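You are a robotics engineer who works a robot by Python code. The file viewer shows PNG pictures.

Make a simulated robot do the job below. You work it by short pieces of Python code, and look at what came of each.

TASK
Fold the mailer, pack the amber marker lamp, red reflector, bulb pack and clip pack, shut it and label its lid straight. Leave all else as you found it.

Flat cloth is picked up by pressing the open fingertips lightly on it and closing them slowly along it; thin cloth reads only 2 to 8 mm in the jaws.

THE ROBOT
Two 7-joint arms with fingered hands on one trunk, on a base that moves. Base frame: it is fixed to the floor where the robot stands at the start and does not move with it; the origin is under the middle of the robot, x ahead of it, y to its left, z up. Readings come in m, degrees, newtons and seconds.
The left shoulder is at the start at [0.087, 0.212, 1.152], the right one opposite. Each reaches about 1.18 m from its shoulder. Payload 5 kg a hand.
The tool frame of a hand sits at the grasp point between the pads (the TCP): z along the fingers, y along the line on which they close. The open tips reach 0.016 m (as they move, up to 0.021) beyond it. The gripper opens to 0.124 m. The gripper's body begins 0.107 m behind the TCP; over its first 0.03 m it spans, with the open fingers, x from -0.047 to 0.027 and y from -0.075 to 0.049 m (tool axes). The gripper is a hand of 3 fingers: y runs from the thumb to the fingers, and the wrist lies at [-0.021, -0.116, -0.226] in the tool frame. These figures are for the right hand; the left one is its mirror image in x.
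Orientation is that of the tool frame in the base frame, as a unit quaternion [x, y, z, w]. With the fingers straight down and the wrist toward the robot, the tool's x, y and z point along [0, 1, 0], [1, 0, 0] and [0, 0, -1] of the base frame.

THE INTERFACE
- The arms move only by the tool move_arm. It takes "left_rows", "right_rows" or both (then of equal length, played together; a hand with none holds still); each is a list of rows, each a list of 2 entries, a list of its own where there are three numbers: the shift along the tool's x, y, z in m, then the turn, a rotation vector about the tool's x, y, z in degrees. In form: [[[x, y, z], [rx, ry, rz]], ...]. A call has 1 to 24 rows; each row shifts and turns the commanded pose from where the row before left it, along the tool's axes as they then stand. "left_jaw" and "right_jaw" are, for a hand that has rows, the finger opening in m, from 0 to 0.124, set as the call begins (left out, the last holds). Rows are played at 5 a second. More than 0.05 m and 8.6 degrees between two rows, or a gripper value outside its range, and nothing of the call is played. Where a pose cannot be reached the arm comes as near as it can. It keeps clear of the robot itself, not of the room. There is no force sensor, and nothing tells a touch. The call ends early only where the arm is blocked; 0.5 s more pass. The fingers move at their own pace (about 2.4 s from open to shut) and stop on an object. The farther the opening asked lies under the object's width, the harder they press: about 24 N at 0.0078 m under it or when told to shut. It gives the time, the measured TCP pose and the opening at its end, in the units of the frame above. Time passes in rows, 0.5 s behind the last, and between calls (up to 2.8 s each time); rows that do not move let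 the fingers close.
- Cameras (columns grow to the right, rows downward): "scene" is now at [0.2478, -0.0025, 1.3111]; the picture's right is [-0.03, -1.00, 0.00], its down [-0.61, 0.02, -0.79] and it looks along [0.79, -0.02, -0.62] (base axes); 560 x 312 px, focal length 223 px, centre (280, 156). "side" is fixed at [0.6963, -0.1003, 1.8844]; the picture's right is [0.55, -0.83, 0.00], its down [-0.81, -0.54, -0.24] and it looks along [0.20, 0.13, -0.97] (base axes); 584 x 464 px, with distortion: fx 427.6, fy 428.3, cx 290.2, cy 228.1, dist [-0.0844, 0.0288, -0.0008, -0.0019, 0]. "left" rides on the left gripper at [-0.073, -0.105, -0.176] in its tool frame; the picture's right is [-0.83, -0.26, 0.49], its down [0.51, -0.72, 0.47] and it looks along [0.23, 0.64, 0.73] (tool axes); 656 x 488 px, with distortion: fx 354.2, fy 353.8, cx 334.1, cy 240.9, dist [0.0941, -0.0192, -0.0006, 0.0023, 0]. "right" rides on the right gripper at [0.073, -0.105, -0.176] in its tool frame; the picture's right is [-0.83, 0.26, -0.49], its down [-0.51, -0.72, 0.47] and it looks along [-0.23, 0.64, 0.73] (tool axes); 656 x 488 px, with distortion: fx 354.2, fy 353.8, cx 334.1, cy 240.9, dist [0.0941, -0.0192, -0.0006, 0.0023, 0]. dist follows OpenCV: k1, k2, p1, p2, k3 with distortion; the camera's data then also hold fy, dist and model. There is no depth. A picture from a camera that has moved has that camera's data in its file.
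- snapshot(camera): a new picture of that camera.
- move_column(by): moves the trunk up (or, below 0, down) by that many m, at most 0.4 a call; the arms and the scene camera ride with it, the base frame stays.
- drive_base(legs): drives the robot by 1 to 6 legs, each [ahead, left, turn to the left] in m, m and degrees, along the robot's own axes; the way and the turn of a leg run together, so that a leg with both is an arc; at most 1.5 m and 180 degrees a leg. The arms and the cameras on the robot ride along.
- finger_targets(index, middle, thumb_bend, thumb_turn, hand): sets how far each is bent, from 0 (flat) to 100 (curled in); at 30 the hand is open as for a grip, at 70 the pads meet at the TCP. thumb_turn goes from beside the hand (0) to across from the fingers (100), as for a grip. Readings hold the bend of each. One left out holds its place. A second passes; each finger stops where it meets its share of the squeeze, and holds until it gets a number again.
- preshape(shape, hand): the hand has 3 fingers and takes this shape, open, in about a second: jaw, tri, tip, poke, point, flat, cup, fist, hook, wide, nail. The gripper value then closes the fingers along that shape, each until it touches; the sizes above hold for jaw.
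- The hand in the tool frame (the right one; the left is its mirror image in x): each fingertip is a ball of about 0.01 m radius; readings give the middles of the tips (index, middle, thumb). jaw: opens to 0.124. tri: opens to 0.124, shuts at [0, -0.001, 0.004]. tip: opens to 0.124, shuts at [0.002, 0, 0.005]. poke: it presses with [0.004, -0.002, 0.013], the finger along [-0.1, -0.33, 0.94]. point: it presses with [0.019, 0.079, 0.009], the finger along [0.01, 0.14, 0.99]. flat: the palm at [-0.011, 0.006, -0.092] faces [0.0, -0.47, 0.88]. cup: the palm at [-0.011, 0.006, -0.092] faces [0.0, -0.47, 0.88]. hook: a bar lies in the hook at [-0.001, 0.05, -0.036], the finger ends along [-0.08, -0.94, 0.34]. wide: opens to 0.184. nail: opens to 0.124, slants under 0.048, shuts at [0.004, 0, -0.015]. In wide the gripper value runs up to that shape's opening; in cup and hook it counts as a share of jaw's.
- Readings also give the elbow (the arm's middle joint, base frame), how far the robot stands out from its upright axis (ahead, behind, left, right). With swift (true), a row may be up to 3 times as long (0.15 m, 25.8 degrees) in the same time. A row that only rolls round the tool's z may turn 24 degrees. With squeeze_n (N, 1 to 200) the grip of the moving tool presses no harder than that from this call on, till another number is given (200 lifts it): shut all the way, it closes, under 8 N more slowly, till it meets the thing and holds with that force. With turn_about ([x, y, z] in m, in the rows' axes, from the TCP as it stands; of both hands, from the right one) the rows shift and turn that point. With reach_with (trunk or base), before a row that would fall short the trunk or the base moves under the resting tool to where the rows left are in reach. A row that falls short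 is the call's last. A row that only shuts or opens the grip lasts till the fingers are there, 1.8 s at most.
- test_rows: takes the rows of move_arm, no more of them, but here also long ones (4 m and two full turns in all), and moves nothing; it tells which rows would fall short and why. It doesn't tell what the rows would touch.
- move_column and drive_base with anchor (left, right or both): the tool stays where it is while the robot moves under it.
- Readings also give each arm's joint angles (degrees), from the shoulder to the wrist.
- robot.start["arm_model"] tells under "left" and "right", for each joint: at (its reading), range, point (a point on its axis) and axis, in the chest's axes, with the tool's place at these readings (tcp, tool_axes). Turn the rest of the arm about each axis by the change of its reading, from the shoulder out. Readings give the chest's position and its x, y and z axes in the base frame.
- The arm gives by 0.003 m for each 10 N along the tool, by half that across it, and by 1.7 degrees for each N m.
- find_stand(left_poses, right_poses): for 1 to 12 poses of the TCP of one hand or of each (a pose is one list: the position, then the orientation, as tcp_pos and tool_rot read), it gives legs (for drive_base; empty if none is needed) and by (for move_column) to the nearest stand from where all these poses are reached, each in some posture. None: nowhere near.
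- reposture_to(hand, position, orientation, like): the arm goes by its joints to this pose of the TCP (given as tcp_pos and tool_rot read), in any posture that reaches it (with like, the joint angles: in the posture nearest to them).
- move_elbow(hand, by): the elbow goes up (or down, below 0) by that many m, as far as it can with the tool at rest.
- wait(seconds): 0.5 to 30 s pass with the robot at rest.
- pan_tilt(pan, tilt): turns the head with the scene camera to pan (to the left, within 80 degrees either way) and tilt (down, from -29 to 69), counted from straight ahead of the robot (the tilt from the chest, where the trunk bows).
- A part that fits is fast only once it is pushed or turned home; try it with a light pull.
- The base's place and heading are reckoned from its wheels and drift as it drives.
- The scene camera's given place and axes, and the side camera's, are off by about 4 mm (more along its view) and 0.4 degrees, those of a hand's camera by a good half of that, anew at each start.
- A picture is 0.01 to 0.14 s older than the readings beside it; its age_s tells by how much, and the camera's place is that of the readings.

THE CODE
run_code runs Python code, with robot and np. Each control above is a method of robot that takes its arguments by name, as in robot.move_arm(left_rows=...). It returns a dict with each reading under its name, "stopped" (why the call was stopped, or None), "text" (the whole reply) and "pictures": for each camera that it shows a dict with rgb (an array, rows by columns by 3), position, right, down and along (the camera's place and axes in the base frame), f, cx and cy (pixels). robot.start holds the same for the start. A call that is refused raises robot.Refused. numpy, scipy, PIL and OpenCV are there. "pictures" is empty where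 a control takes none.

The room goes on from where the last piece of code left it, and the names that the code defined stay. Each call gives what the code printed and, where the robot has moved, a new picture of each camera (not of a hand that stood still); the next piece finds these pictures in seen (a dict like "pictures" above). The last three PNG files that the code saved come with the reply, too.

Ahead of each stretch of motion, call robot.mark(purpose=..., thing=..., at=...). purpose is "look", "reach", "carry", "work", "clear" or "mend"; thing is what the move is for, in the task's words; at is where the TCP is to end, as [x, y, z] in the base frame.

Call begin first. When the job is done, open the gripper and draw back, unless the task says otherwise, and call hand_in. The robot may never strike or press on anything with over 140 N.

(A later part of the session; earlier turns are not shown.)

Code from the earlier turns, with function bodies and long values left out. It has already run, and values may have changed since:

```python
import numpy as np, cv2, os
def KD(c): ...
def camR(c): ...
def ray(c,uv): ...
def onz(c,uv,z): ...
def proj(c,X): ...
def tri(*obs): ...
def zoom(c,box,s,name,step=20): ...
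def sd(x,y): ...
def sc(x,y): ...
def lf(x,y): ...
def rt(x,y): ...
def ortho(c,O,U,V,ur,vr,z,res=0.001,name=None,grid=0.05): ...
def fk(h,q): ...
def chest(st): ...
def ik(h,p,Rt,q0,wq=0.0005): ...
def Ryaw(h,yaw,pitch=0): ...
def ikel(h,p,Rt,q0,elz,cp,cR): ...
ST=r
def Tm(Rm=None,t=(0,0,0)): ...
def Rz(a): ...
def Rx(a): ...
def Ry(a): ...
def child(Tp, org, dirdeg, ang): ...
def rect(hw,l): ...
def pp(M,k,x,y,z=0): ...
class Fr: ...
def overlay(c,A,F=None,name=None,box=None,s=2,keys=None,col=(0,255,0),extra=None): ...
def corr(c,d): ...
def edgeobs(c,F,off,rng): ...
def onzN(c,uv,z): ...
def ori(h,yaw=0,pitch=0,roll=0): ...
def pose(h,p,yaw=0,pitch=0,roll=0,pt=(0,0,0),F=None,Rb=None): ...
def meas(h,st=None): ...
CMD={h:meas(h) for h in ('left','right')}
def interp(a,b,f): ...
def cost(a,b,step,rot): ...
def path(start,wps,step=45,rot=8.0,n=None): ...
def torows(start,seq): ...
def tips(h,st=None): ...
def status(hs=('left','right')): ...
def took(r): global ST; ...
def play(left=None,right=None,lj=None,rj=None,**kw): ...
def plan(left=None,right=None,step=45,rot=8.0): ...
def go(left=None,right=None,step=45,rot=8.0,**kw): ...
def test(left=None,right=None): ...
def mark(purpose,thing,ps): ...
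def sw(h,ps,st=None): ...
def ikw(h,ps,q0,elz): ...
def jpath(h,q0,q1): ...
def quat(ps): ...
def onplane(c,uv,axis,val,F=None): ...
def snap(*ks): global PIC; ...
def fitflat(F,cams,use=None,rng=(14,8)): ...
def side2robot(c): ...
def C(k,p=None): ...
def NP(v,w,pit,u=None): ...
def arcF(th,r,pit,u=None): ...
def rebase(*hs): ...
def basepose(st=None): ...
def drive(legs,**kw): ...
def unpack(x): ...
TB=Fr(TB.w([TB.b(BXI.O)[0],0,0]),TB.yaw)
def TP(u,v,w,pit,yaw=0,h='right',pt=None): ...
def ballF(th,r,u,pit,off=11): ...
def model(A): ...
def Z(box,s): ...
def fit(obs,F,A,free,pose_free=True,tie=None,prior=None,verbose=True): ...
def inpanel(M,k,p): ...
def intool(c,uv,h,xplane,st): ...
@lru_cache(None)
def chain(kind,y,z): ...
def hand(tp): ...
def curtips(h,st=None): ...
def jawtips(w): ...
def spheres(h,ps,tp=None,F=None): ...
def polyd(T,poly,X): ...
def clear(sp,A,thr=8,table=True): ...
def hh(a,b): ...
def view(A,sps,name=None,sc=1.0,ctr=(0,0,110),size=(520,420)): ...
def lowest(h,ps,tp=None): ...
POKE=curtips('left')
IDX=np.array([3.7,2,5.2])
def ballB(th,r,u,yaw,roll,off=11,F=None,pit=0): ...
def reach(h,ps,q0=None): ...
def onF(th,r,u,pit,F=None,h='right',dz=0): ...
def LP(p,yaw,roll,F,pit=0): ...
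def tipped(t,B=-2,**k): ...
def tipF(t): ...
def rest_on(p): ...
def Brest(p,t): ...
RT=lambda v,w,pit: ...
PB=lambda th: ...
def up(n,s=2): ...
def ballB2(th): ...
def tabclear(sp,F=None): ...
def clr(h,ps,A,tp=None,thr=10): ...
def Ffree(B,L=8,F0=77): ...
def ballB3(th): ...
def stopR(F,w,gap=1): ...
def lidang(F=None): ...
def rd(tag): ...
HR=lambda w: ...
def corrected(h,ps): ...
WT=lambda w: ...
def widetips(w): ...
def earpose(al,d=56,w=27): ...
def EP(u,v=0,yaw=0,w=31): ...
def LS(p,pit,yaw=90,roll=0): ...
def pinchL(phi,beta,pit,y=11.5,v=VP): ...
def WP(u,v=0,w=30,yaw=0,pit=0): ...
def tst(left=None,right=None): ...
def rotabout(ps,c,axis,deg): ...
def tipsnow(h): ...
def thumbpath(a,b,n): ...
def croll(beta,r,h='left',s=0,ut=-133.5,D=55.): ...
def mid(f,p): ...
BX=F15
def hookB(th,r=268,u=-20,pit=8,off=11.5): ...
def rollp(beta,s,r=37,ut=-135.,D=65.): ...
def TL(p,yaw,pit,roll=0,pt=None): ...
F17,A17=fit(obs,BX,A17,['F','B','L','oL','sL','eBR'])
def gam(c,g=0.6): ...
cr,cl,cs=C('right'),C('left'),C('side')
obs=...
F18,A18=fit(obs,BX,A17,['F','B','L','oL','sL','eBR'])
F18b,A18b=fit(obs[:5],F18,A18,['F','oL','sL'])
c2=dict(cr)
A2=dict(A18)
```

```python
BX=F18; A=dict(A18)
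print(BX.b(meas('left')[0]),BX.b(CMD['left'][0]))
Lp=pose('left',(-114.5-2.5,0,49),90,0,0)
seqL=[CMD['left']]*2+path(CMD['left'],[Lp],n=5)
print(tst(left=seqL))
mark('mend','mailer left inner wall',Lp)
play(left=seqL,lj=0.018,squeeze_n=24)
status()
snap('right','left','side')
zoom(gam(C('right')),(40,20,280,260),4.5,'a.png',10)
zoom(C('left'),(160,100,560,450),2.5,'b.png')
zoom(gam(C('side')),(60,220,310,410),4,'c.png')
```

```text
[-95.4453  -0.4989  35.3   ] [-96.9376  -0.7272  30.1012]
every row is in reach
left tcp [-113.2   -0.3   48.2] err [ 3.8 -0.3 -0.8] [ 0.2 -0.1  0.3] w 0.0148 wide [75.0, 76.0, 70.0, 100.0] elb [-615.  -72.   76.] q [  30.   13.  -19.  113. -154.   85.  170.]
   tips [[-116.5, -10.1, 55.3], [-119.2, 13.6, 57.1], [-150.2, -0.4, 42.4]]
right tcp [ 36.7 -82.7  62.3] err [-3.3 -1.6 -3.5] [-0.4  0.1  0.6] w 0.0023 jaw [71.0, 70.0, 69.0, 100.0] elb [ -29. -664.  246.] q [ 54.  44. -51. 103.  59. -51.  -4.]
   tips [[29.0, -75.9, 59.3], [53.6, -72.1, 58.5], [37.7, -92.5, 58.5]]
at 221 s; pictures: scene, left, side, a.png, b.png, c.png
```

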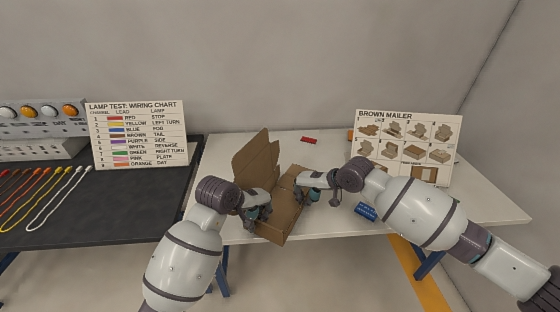

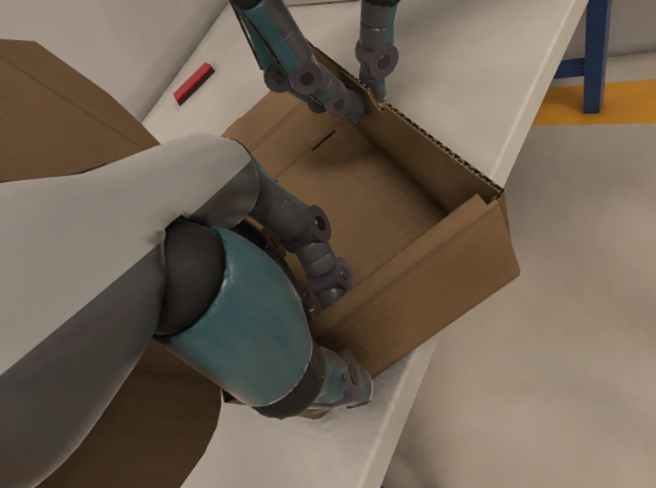

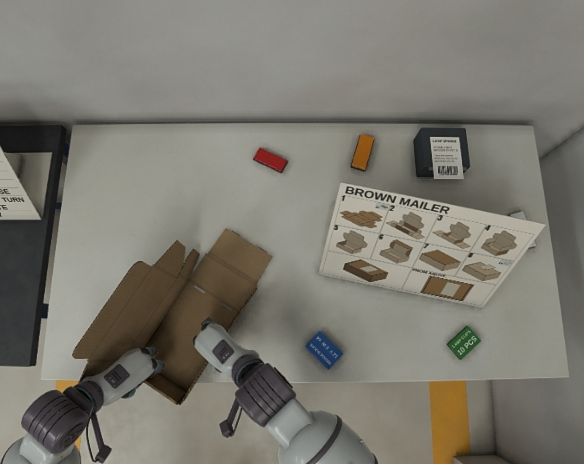

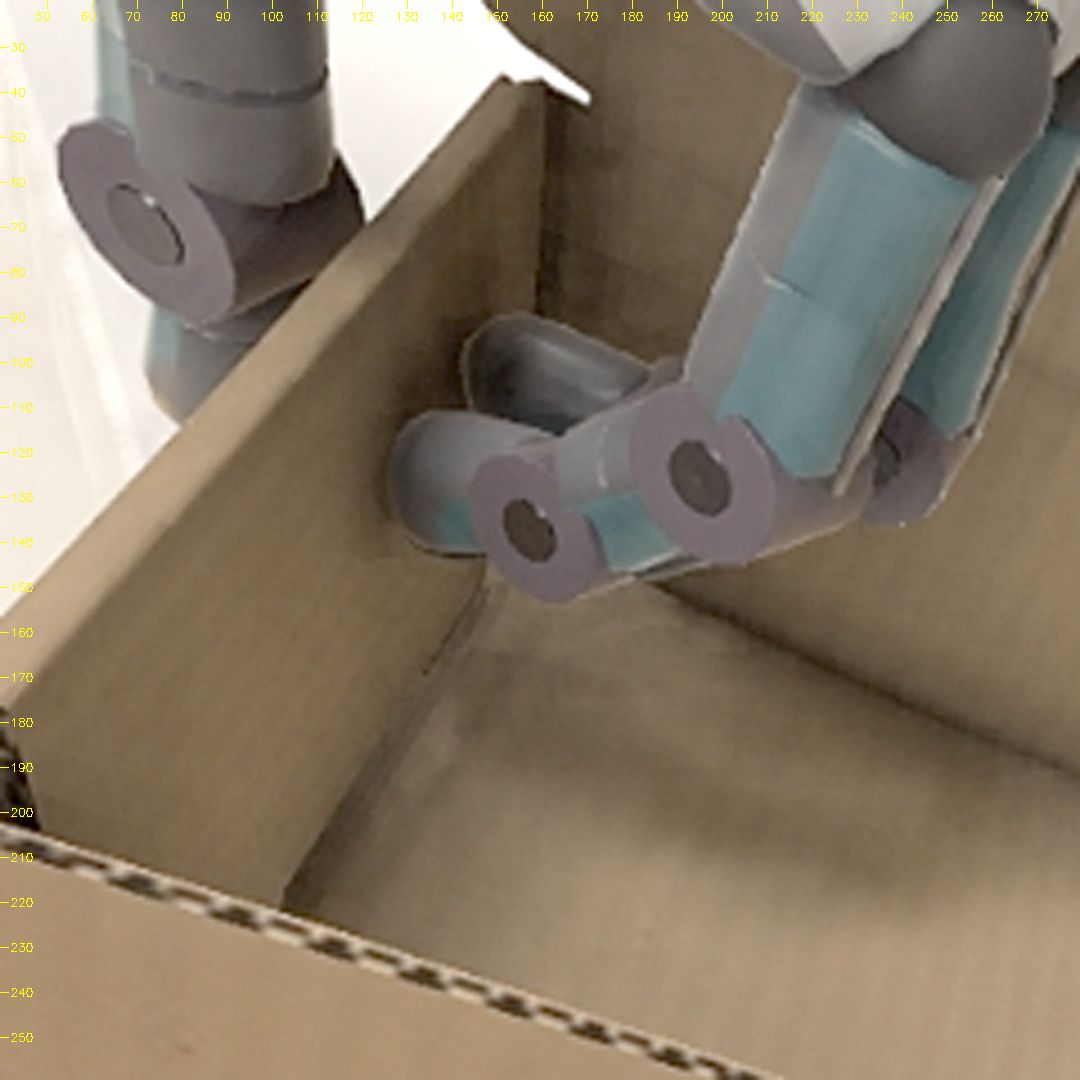

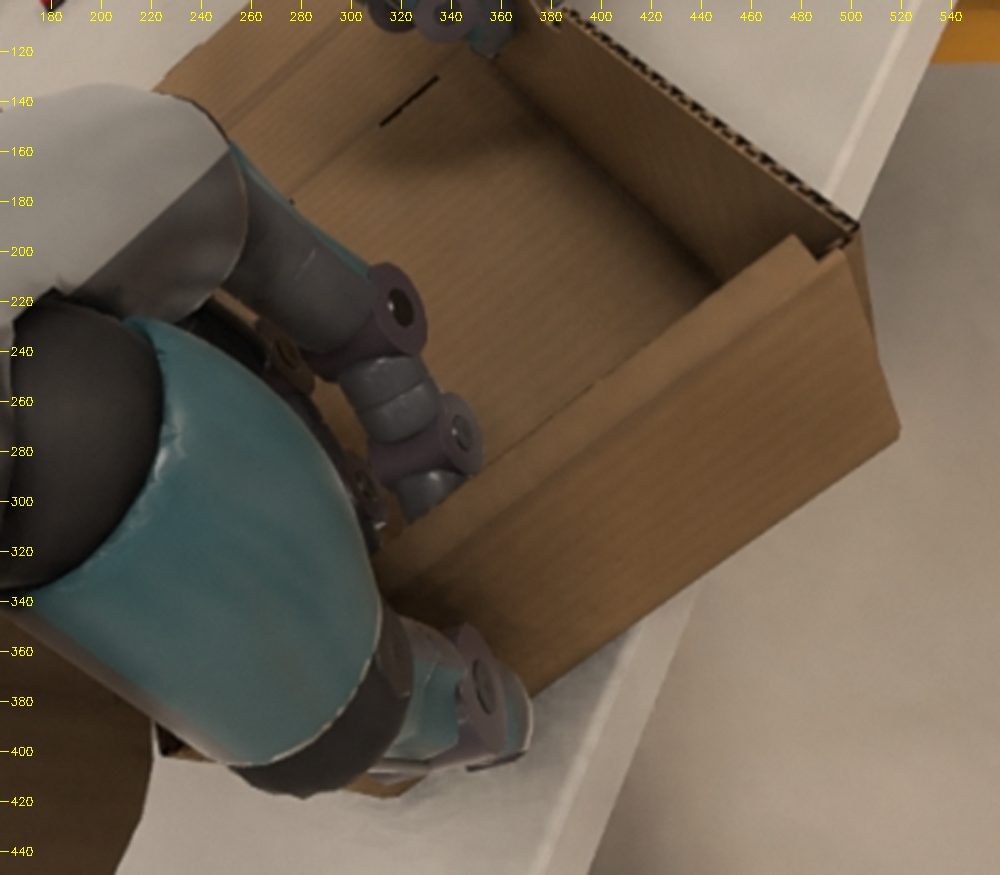

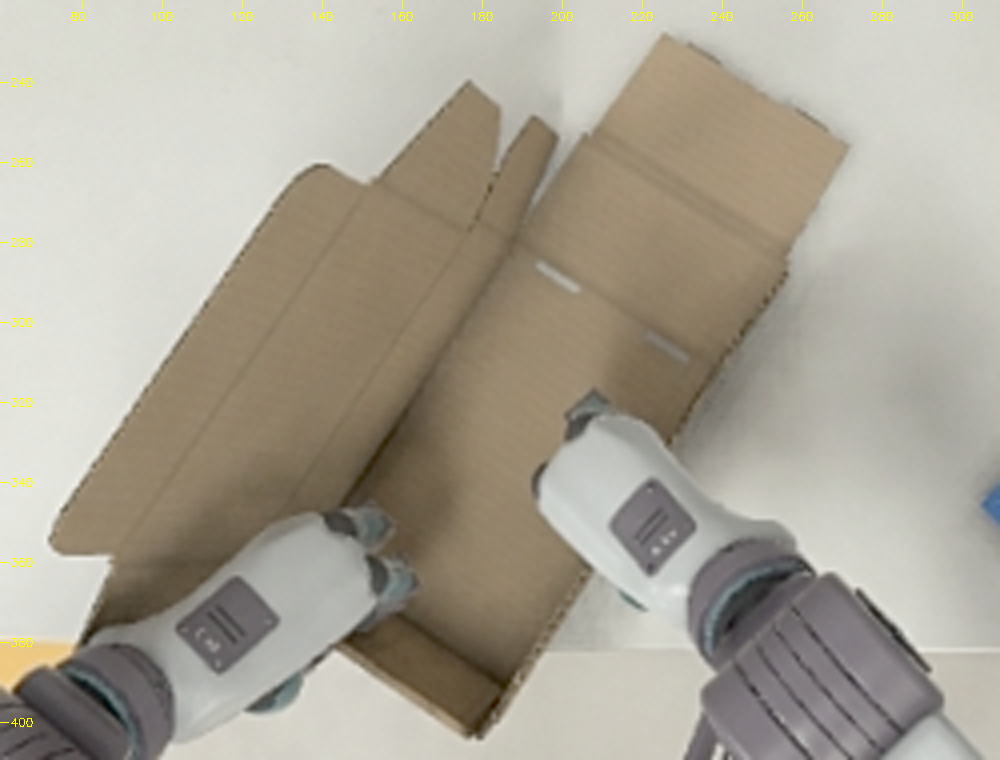

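```python
cr,cl,cs=C('right'),C('left'),C('side')
print(ST['left_fingertips'])
zoom(gam(cr),(0,140,160,320),5,'a.png',10)
obs=[(cl,(495,200),'oL',(-77,76.5)),(cl,(519,272),'oL',(-77,0)),(cl,(503,190),'F',(117.5,76)),(cl,(477,194),'iL',(-73.5,0)),(cl,(224,400),'oL',(77,76.5)),(cl,(314,418),'oL',(77,0)),
(cs,(226,228),'iR',(-70.5,73.7)),(cs,(271,256),'iR',(70.5,73.7)),(cs,(176.7,240),'dR',(-119,66.7)),(cs,(199,288.5),'base',(114.2,41)),(cs,(226,306),'base',(114.2,-41)),(cs,(192.5,248.5),'eBR',(-59,72)),(cr,(159,37),'iL',(73.5,0))]
F19,A19=fit(obs,BX,A,['F','B','oL','sL','eBR'])
print(TB.b(F19.O),F19.yaw-TB.yaw, TB.b(F19.w(np.array([[-121,-77,0],[-121,0,0],[-121,77,0]]))).round(0))
print(F19.b(BX.w(tips('left'))).round(1),F19.b(BX.w(tips('right'))).round(1))
overlay(cr,A19,F=F19,name='b.png',s=1.5,keys=['oL','sL','iL','F','B','L','eBR','dR','base'])
```

```text
[[-0.0097, -0.0033, -0.0071], [0.014, -0.0059, -0.0088], [0.0001, -0.037, 0.0058]]
dpose [-14.9  -8.5  10.3] {'F': 84.6, 'B': 87.7, 'oL': 90.7, 'sL': 43.6, 'eBR': -12.1} res [1.7 0.8 0.6 0.5 8.8 3.8 0.9 0.9 0.6 0.2 0.5 0.2 0.5]
[  6.6106 104.4577   0.    ] 58.813951720231145 [[  10.  -39.    0.]
 [ -56.    1.    0.]
 [-122.   41.    0.]]
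[[-100.3   16.6   55.3]
 [ -98.7   40.4   57.1]
 [-131.7   32.2   42.4]] [[ 31.1 -74.1  59.3]
 [ 56.  -74.8  58.5]
 [ 36.7 -92.   58.5]]
at 221 s; pictures: a.png, b.png
```

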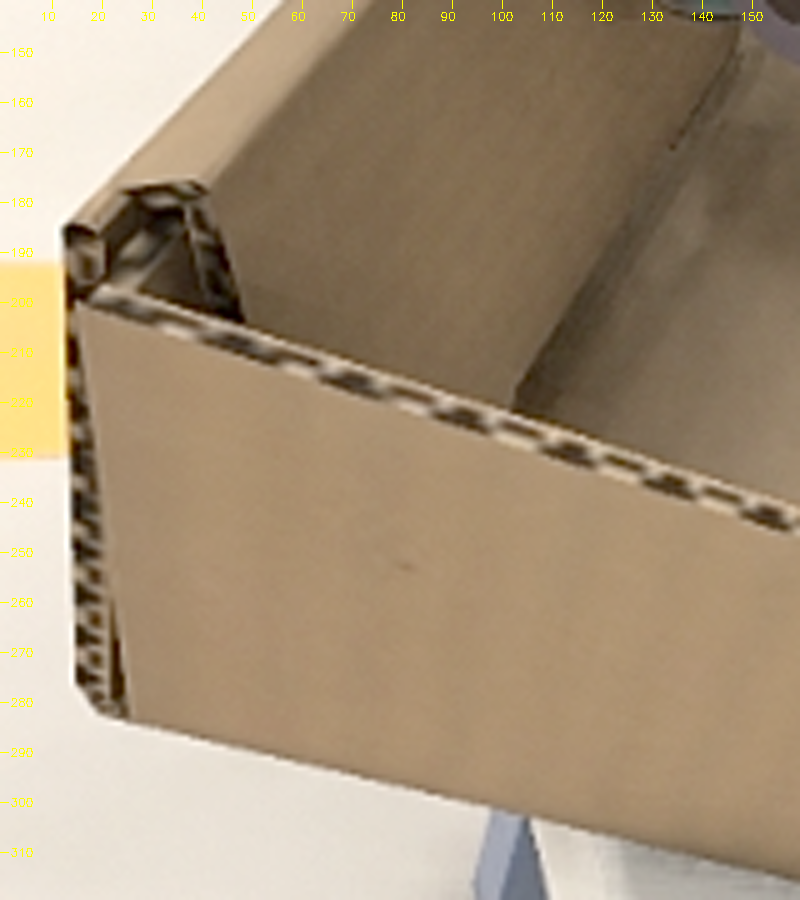

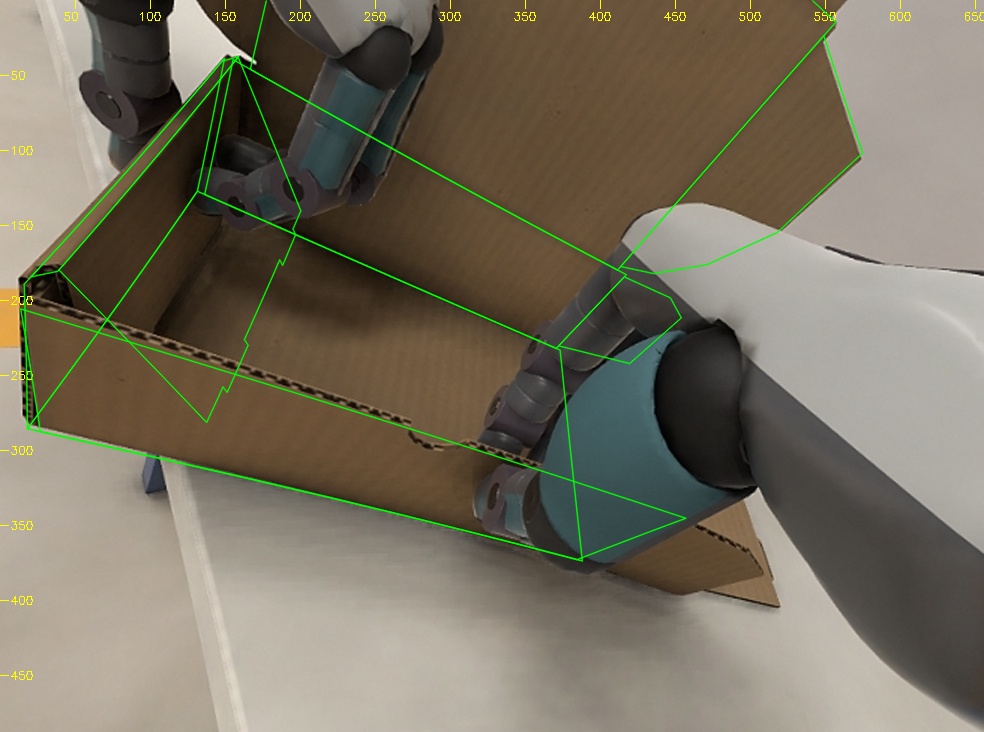

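```python
BX=F19; A=dict(A19)
piv=F19.w(np.array([40,-83,0.])); Rr=Rz(-11)
FN=Fr(piv+Rr@(F19.O-piv)+TB.R@np.array([0.0,0.020,0]),F19.yaw-11)
print(TB.b(FN.O),FN.yaw-TB.yaw,TB.b(FN.w(np.array([[-121,-77,0],[-117,-35,0],[-121,77,0]]))).round(0))
eL=meas('left')[0]-CMD['left'][0]; eR=np.r_[0,0,0.]
thL=tips('left')[2]
Lt=pose('left',thL,90,0,0,pt=(0,-37,5.8),F=FN); Lt=(Lt[0]-eL,Lt[1])
pR=F19.b(meas('right')[0]); print(pR,F19.b(CMD['right'][0]))
Rt=pose('right',(pR[0]+1,-77.0,F19.b(CMD['right'][0])[2]-0.5),0,8,0,F=FN)
n=5
seqL=path(CMD['left'],[Lt],n=n); seqR=path(CMD['right'],[Rt],n=n)
print(tst(left=seqL,right=seqR), (Lt[0]-CMD['left'][0])@TB.R*1000,(Rt[0]-CMD['right'][0])@TB.R*1000)
mark('mend','mailer',Lt)
play(left=seqL,right=seqR)
BX=FN
status()
snap('right','left','side')
overlay(C('right'),A,name='a.png',s=1.5,keys=['oL','sL','F','B','L','eBR','dR','base'])
zoom(C('left'),(160,100,560,450),2.5,'b.png')
overlay(C('side'),A,name='c.png',box=(50,200,310,410),s=4)
```

```text
[  9.9671 141.7975   0.    ] 47.813951720231145 [[ -14.    0.    0.]
 [ -43.   32.    0.]
 [-128.  104.    0.]]
[ 37.4725 -82.1446  62.3   ] [ 41.0068 -81.1501  65.7525]
every row is in reach [-12.8151  57.0328  -0.0422] [-4.4104 21.0782 -0.5   ]
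left tcp [-97.9  32.2  48.3] err [ 0.6 -0.3 -0.7] [-0.2 -0.   0.7] w 0.0191 wide [76.0, 76.0, 57.0, 100.0] elb [-597.  -67.   86.] q [  35.   13.  -18.  105. -151.   83.  167.]
   tips [[-103.5, 22.3, 56.4], [-102.5, 45.8, 56.3], [-136.5, 31.7, 43.1]]
right tcp [ 37.9 -78.3  61.9] err [-0.6 -1.3 -3.4] [-0.2  0.1  0.2] w 0.0012 jaw [71.0, 70.0, 69.0, 100.0] elb [ -26. -656.  246.] q [ 56.  42. -52.  99.  63. -51. -10.]
   tips [[29.7, -70.4, 58.9], [53.4, -70.4, 59.3], [37.5, -87.8, 58.0]]
at 222 s; pictures: scene, right, left, side, a.png, b.png, c.png
```

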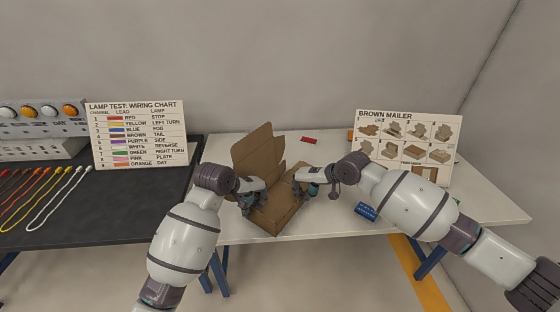

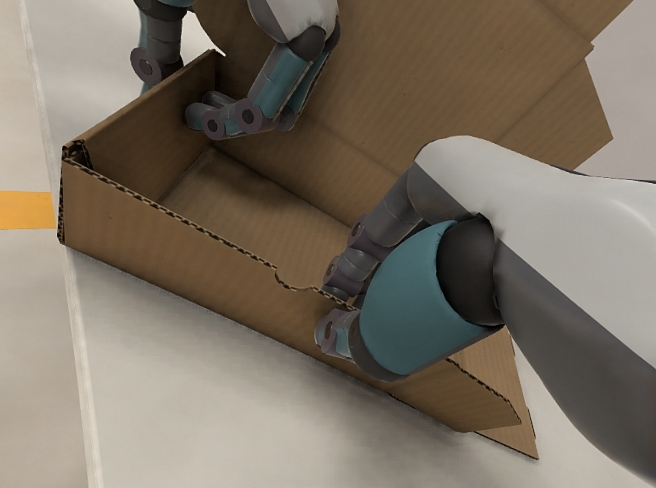

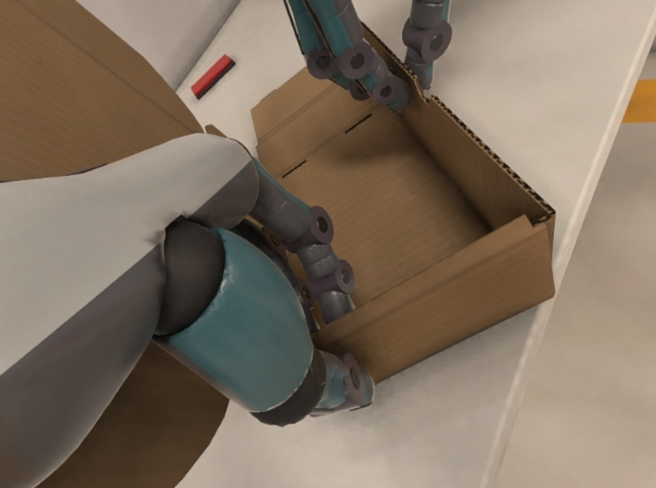

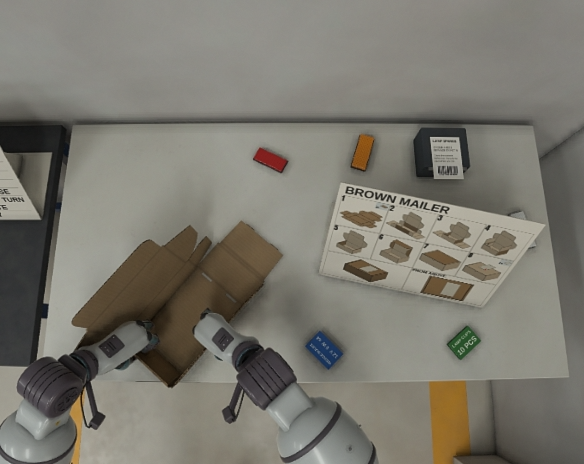

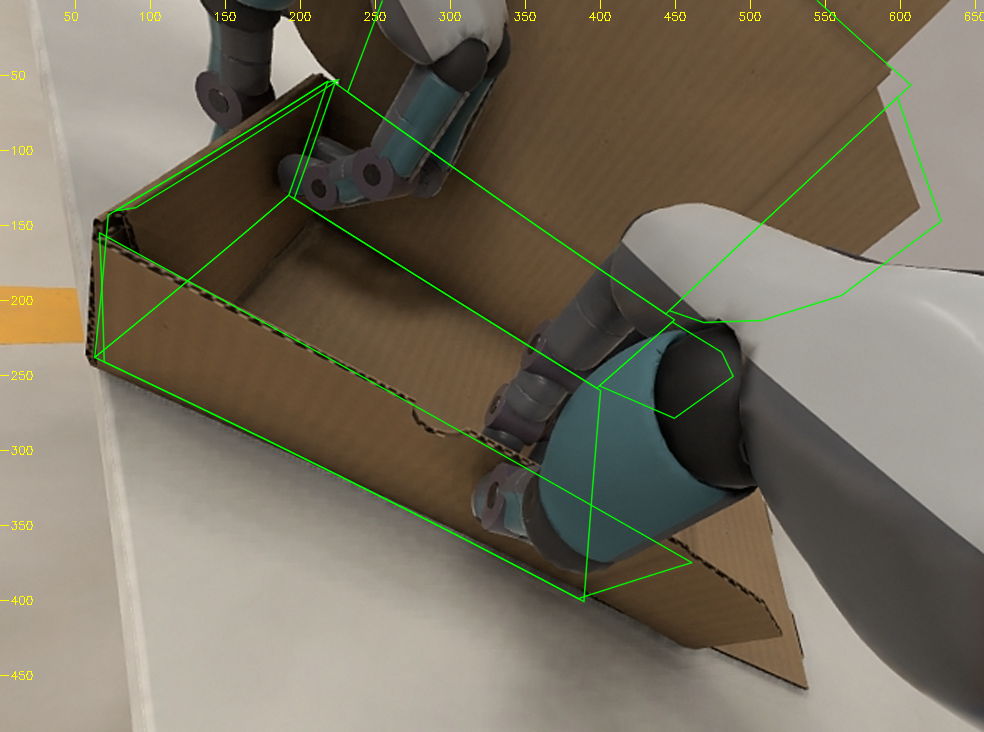

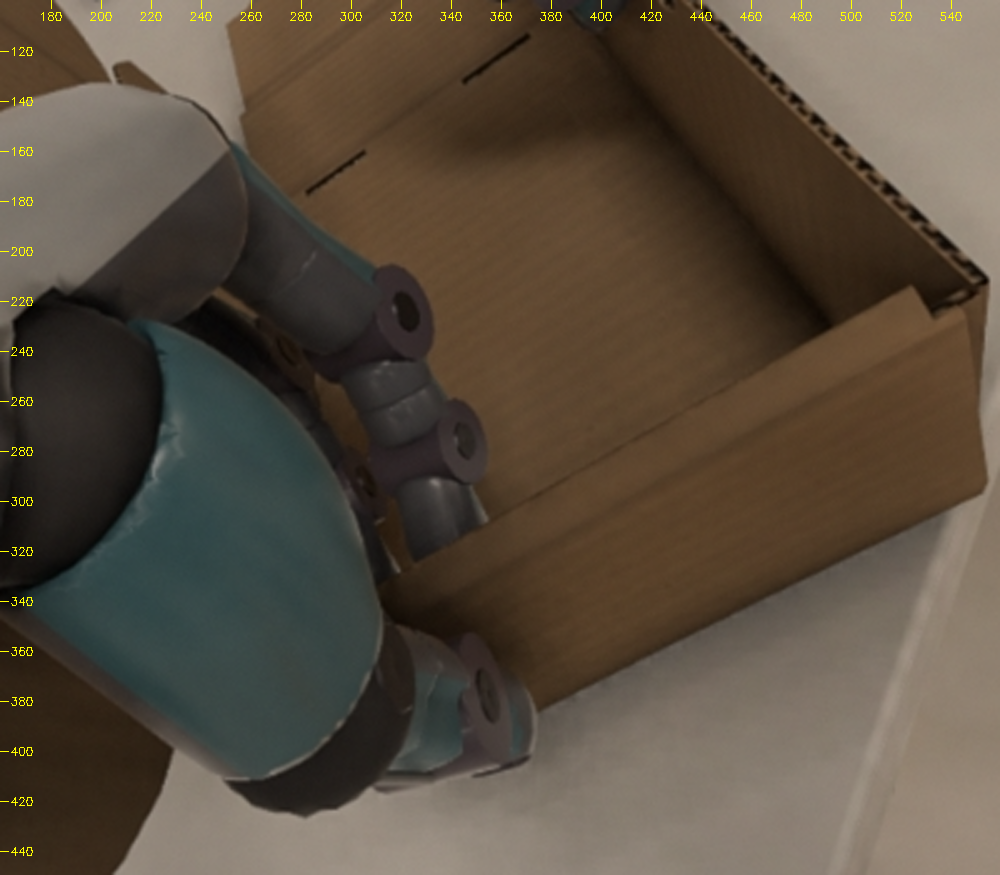

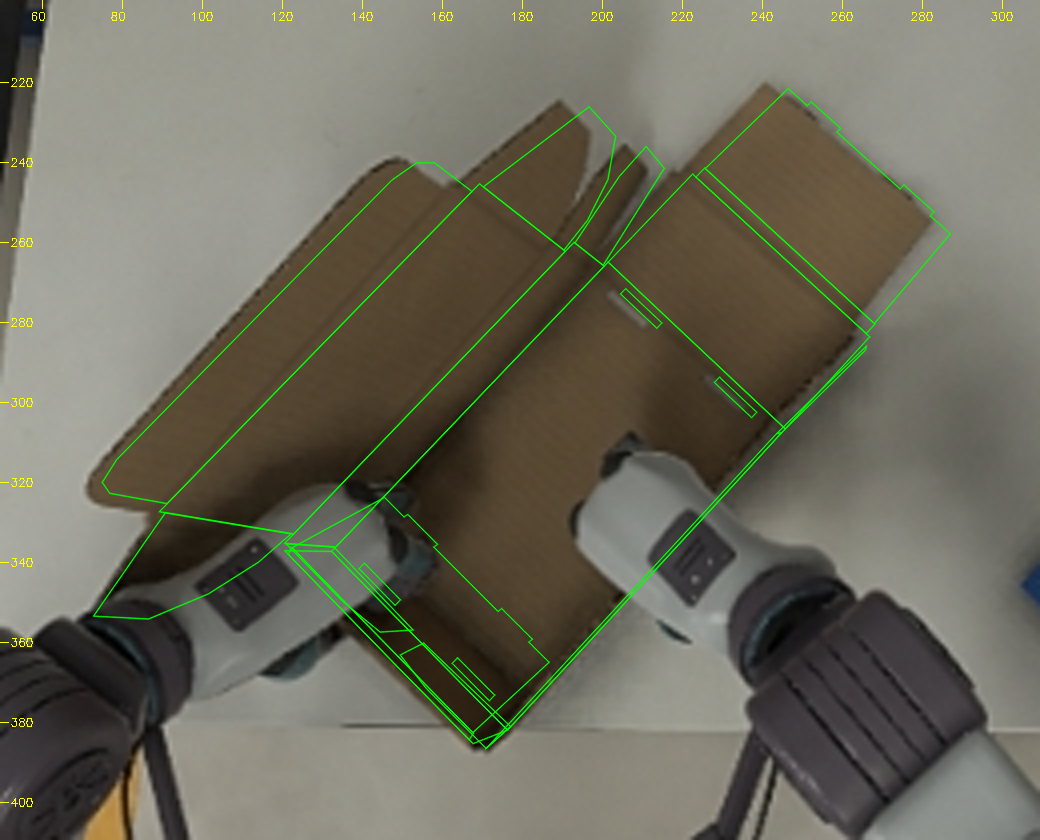

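```python
cr,cl,cs=C('right'),C('left'),C('side')
obs=[(cl,(545,224),'oL',(-77,76.5)),(cl,(554,295),'oL',(-77,0)),(cl,(554,211),'F',(117.5,76)),(cl,(524,214),'iL',(-73.5,0)),(cl,(358,123),'base',(114.2,-41)),(cl,(294,168.5),'base',(114.2,41)),
(cr,(64,148),'oL',(-77,76.5)),(cr,(59,238),'oL',(-77,0)),(cr,(64,159),'F',(117.5,76)),(cr,(81,141),'iL',(-73.5,0)),(cr,(538,459),'iR',(70.5,73.7)),
(cs,(241,220),'iR',(-70.5,73.7)),(cs,(282.5,254.5),'iR',(70.5,73.7)),(cs,(189.5,224.5),'dR',(-119,66.7)),(cs,(206.3,276.5),'base',(114.2,41)),(cs,(206,235.5),'eBR',(-59,72))]
A['L']=0
F20,A20=fit(obs,BX,A,['F','B','oL','sL','eBR'])
A20['iL']=165-A20['sL']
BX=F20; A=dict(A20); status()
THB=(0,-9.5,4)
def PR(w,u=-115,v=-32,pit=25,yaw=0): return pose('right',(u,v,w),yaw,pit,0,pt=THB)
Rup=(CMD['right'][0]+np.array([0,0,0.05]),CMD['right'][1])
seq=path(CMD['right'],[Rup,PR(130,u=-60,v=-60,pit=20),PR(112)])
Lsp=spheres('left',meas('left'))
for s in seq+[PR(85)]: print(BX.b(s[0]).round(0),clr('right',s,A,jawtips(0.0),12),hh(Lsp,spheres('right',s,jawtips(0.01))))
print(tst(right=seq+[PR(85)]))
view(A,[Lsp,spheres('right',PR(92),jawtips(0))],'a.png',ctr=(-80,-40,130))
```

```text
dpose [-3.   0.6  2.5] {'F': 85.2, 'B': 84.1, 'oL': 90.0, 'sL': 42.7, 'eBR': -10.2} res [1.  1.3 0.7 0.6 0.7 0.8 1.  2.7 1.5 0.7 0.7 0.2 0.6 0.2 0.4 0.1]
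left tcp [-93.4  35.7  48.3] err [ 0.6 -0.3 -0.7] [-0.2 -0.   0.7] w 0.0191 wide [76.0, 76.0, 57.0, 100.0] elb [-597.  -42.   86.] q [  35.   13.  -18.  105. -151.   83.  167.]
   tips [[-99.4, 26.1, 56.4], [-97.4, 49.5, 56.3], [-132.0, 36.9, 43.1]]
right tcp [ 37.4 -80.6  61.9] err [-0.6 -1.2 -3.4] [-0.2  0.1  0.2] w 0.0012 jaw [71.0, 70.0, 69.0, 100.0] elb [ -52. -655.  246.] q [ 56.  42. -52.  99.  63. -51. -10.]
   tips [[29.5, -72.4, 58.9], [53.2, -73.4, 59.3], [36.6, -90.1, 58.0]]
[ 38. -79. 109.] ([], (96, 'th3')) (85, 'idx1', 'idx1')
[  3. -70. 123.] ([], (110, 'th3')) (58, 'palm', 'idx1')
[-38. -58. 132.] ([], (118, 'th3')) (34, 'palm', 'idx2')
[-77. -44. 131.] ([], (117, 'th3')) (19, 'palm', 'mid2')
[-115.  -25.  120.] ([], (105, 'th3')) (4, 'palm', 'mid1')
[-115.  -25.   93.] ([(-7, 'iL', 'th3'), (-7, 'sL', 'th3'), (-1, 'iL', 'th2'), (-1, 'sL', 'th2'), (1, 'eFL', 'th3'), (1, 'oL', 'th3'), (3, 'iL', 'idx3'), (3, 'sL', 'idx3'), (5, 'oL', 'th2'), (7, 'eFL', 'th2'), (7, 'oL', 'idx3'), (9, 'iL', 'mid3'), (9, 'sL', 'mid3')], (78, 'th3')) (5, 'th1', 'idx1')
every row is in reach
at 222 s; pictures: scene, side, a.png
```

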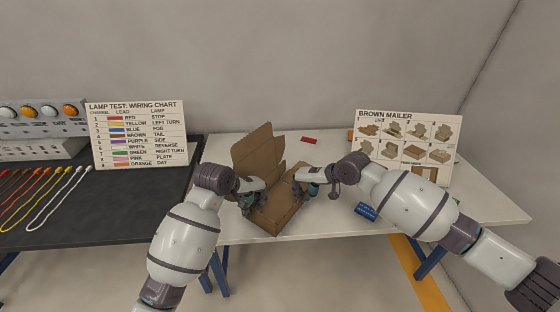

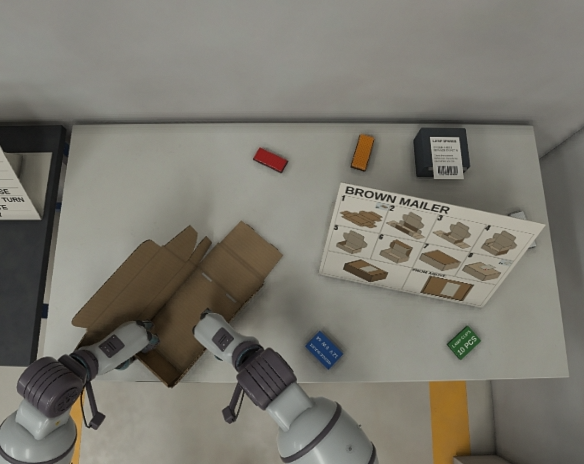

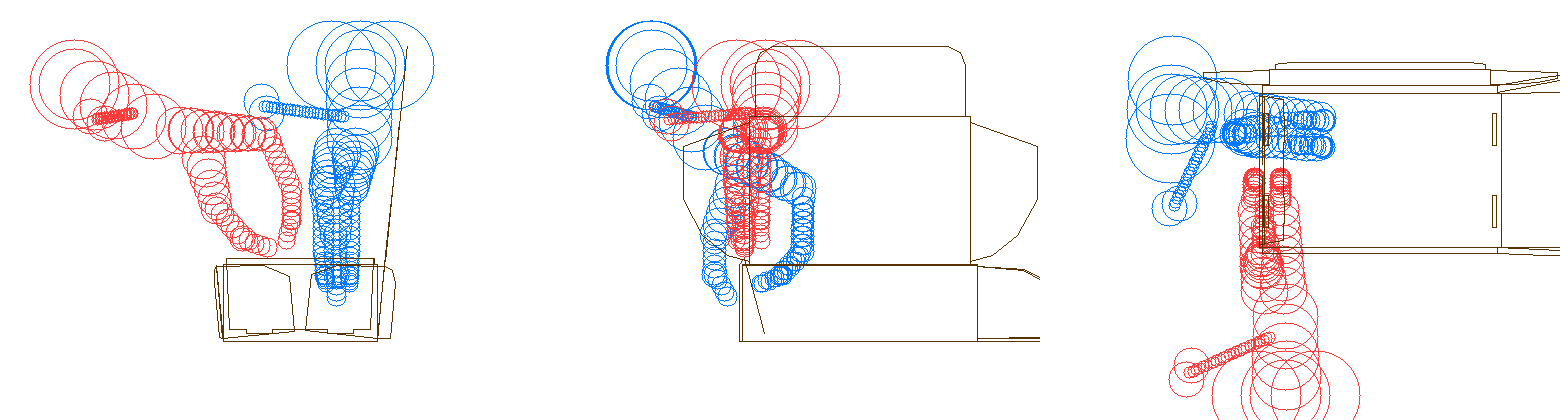

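```python
print(POKE, IDX)
PKB=(4.8,1.3,3.6)
def PR(w,u=-115,v=-46,pit=24,yaw=0,pt=None): return pose('right',(u,v,w),yaw,pit,0,pt=PKB if pt is None else pt)
Rmid=PR(135,u=-50,v=-72,pit=20)
seq=[CMD['right']]+path(CMD['right'],[Rup,Rmid])
print(hh(Lsp,spheres('right',PR(85),POKE)),hh(Lsp,spheres('right',PR(112),POKE)),hh(Lsp,spheres('right',Rmid,jawtips(0.06))))
mark('work','mailer left inner wall',CMD['left'])
play(left=[CMD['left']],lj=0.0,squeeze_n=24)
status(('left',))
mark('reach','top of the left wall',PR(110))
play(right=seq,rj=0.025)
r=took(robot.preshape(shape='poke',hand='right')); print(ST['right_fingertips'])
status()
snap('right','left','side')
zoom(C('left'),(160,100,560,450),2.5,'b.png')
```

```text
[[  3.7   2.    5.2]
 [-13.   -5.  -57. ]
 [  8.   -4.  -50.3]] [3.7 2.  5.2]
(33, 'palm', 'mid1') (28, 'palm', 'mid1') (32, 'palm', 'idx2')
left tcp [-94.8  37.5  47.8] err [-0.8  1.4 -1.2] [0.2 0.  0.6] w 0.0176 wide [70.0, 70.0, 63.0, 100.0] elb [-598.  -43.   87.] q [  35.   13.  -18.  105. -151.   83.  167.]
   tips [[-82.3, 29.2, 46.4], [-84.3, 52.2, 46.3], [-117.0, 41.7, 44.7]]
[[0.0038, 0.0085, 0.0057], [-0.0134, -0.0041, -0.0503], [0.0152, 0.0008, -0.045]]
left tcp [-92.8  37.1  48.8] err [ 1.3  1.  -0.2] [0.1 0.1 0.6] w 0.0087 wide [70.0, 72.0, 66.0, 100.0] elb [-599.  -43.   88.] q [  35.   13.  -18.  105. -151.   83.  167.]
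   tips [[-82.6, 28.3, 45.7], [-86.8, 55.0, 48.4], [-109.4, 36.9, 46.8]]
right tcp [-47.6 -76.8 134.1] err [-2.4 -2.3 -3.8] [-0.3  0.1  0.3] w 0.0001 poke [68.0, 90.0, 100.0, 93.0] elb [ -67. -699.  243.] q [ 51.  45. -48. 114.  59. -44.  -3.]
   tips [[-51.4, -66.9, 131.6], [-34.0, -97.5, 180.1], [-62.6, -91.3, 176.8]]
at 227 s; pictures: scene, right, left, side, b.png
```

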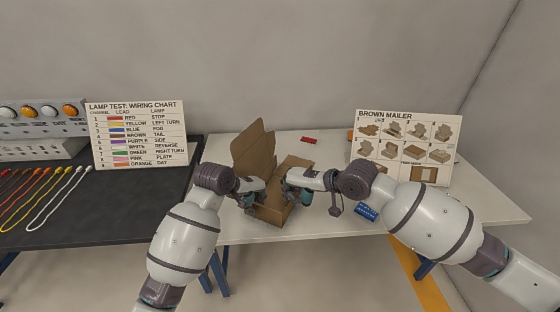

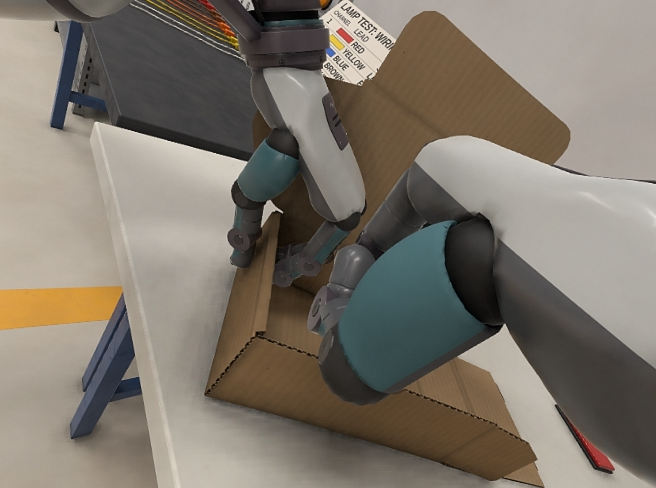

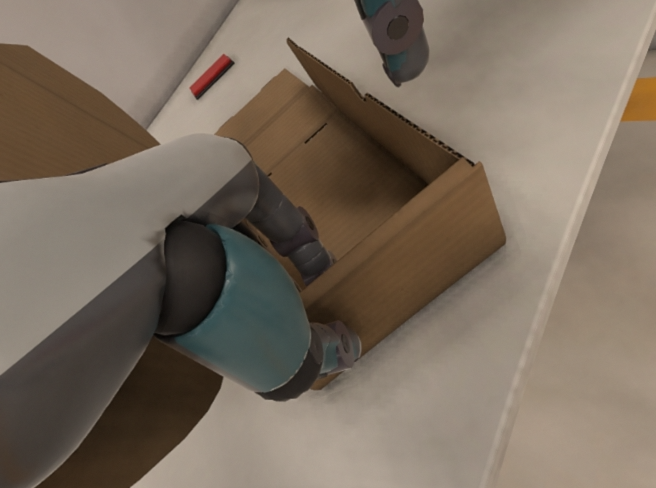

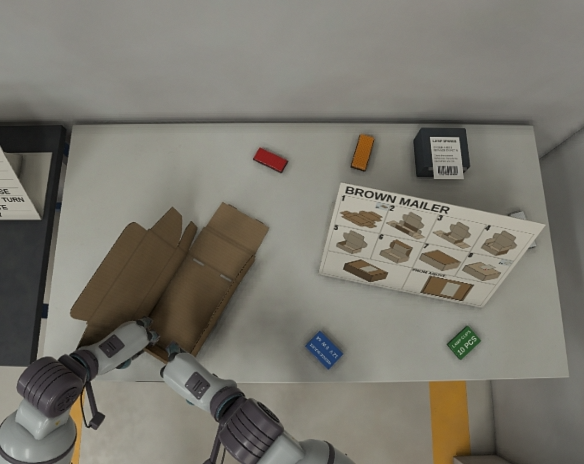

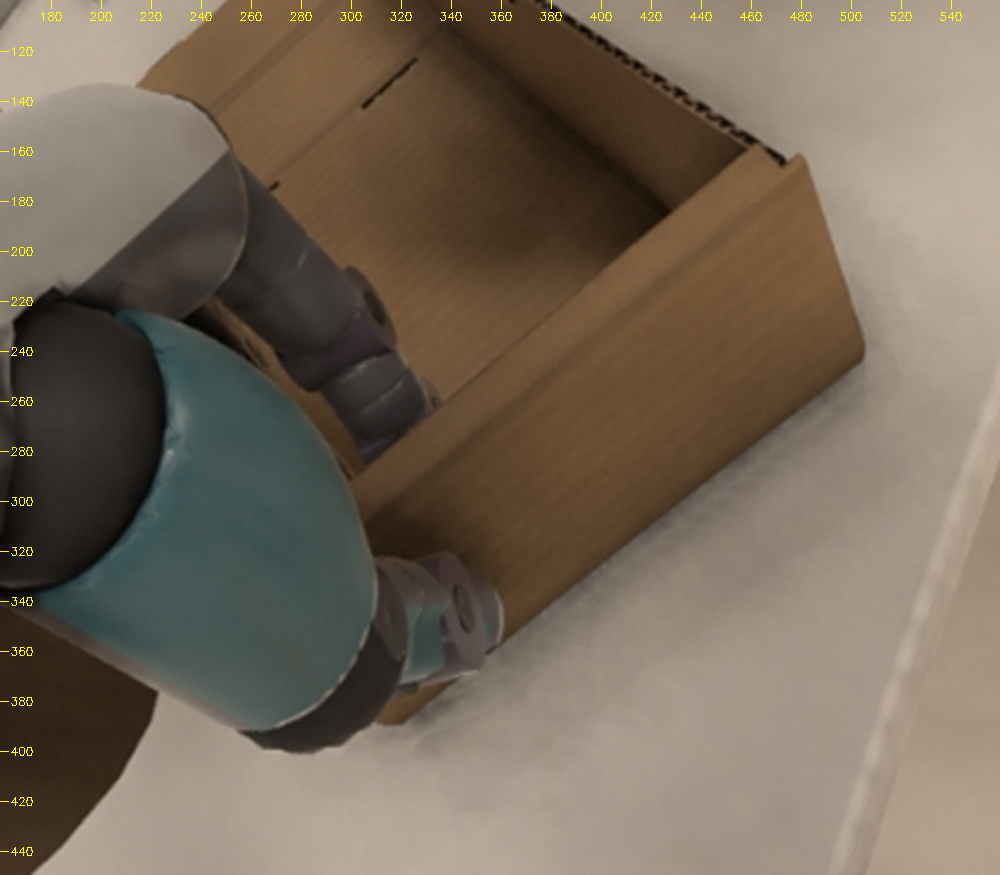

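```python
cr,cl,cs=C('right'),C('left'),C('side')
zoom(gam(cr),(190,190,350,420),4.5,'a.png',10)
zoom(gam(cs),(50,190,290,400),4.5,'c.png')
zoom(gam(cl),(400,120,530,270),6,'b.png',10)
```

```text
at 227 s; pictures: a.png, c.png, b.png
```

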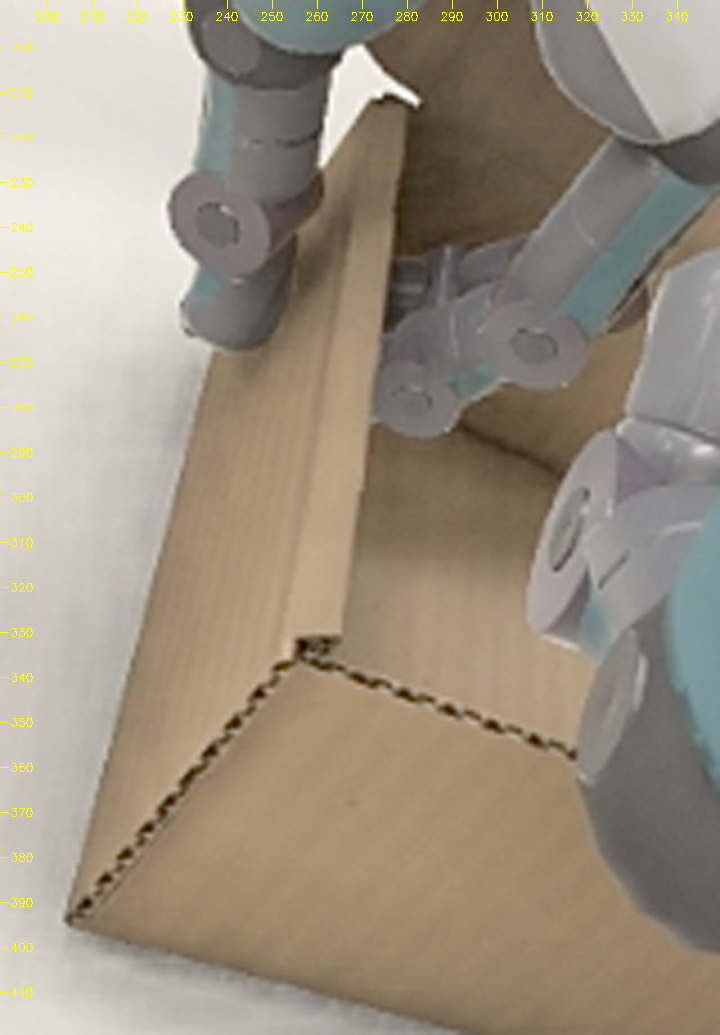

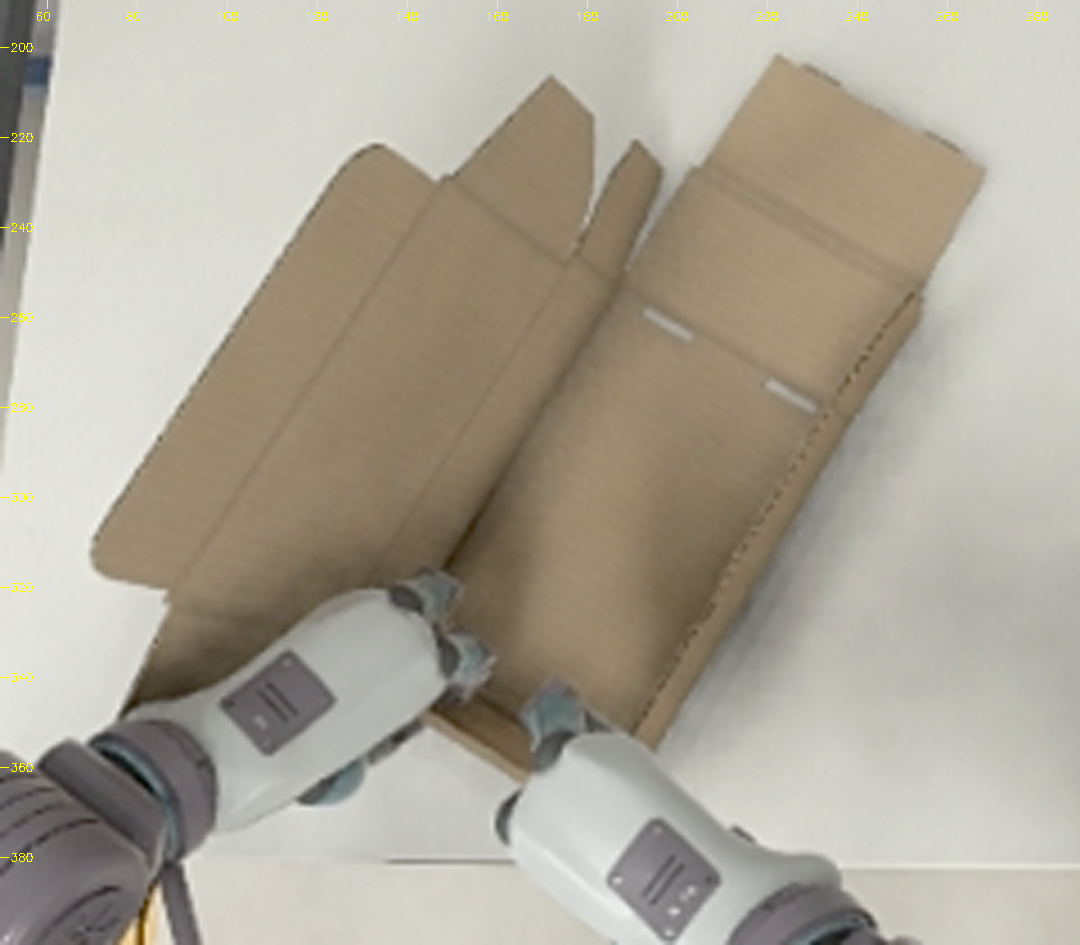

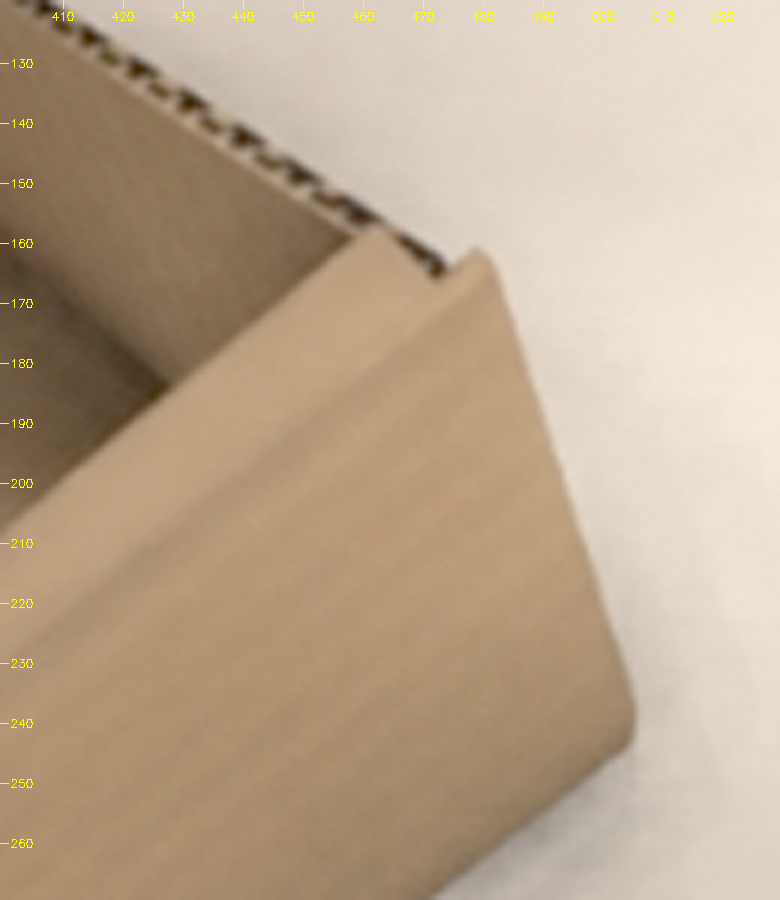

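```python
obs=[(cl,(480,162),'oL',(-77,76.5)),(cl,(504.5,242),'oL',(-77,0)),(cl,(463,157.5),'iL',(-73.5,0)),(cl,(315.3,132.5),'base',(114.2,-41)),(cl,(319,389),'oL',(77,0)),
(cr,(255.5,336),'oL',(-77,76.5)),(cr,(205,393.5),'oL',(-77,0)),(cr,(258,336.5),'F',(117.5,76)),(cr,(264.5,331.5),'iL',(-73.5,0)),(cr,(279,211.5),'iL',(73.5,0)),
(cs,(222.5,201.5),'iR',(-70.5,73.7)),(cs,(268.5,227.5),'iR',(70.5,73.7)),(cs,(172,206.5),'dR',(-119,66.7)),(cs,(198.2,261.8),'base',(114.2,41)),(cs,(225.5,277.5),'base',(114.2,-41)),(cs,(191,221),'eBR',(-59,72)),(cs,(149,229),'L',(110.3,148.8))]
F21,A21=fit(obs,BX,A,['F','B','oL','sL','eBR'])
A21['iL']=178-A21['sL']
BX=F21; A=dict(A21); status()
print(TB.b(BX.O),BX.yaw-TB.yaw)
c2=dict(cr); c2['rgb']=gam(cr)
overlay(c2,A,name='a.png',box=(190,190,350,420),s=4.5,keys=['oL','sL','iL','F','B','base'])
c2=dict(cl); c2['rgb']=gam(cl)
overlay(c2,A,name='b.png',box=(280,20,530,400),s=2.7,keys=['oL','sL','iL','F','B','base','eFR'])
```

```text
dpose [24.5 23.  10.2] {'F': 94.0, 'B': 83.2, 'oL': 93.0, 'sL': 13.8, 'eBR': -8.6} res [3.2 0.5 0.9 0.6 1.7 3.3 2.9 1.7 0.7 1.3 0.5 1.  0.4 0.8 0.7 0.9 0.3]
left tcp [-112.9   34.7   48.8] err [ 1.4  0.8 -0.2] [0.1 0.1 0.6] w 0.0087 wide [70.0, 72.0, 66.0, 100.0] elb [-626.   46.   88.] q [  35.   13.  -18.  105. -151.   83.  167.]
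   tips [[-104.5, 24.2, 45.7], [-103.9, 51.2, 48.4], [-129.3, 37.5, 46.8]]
right tcp [-88.7 -85.4 134.1] err [-2.7 -1.8 -3.8] [-0.3  0.1  0.3] w 0.0001 poke [68.0, 90.0, 100.0, 93.0] elb [-219. -694.  243.] q [ 51.  45. -48. 114.  59. -44.  -3.]
   tips [[-90.7, -75.0, 131.6], [-79.0, -108.2, 180.1], [-106.1, -97.0, 176.8]]
[  5.4663 173.5771   0.    ] 60.55353879717447
at 227 s; pictures: a.png, b.png
```

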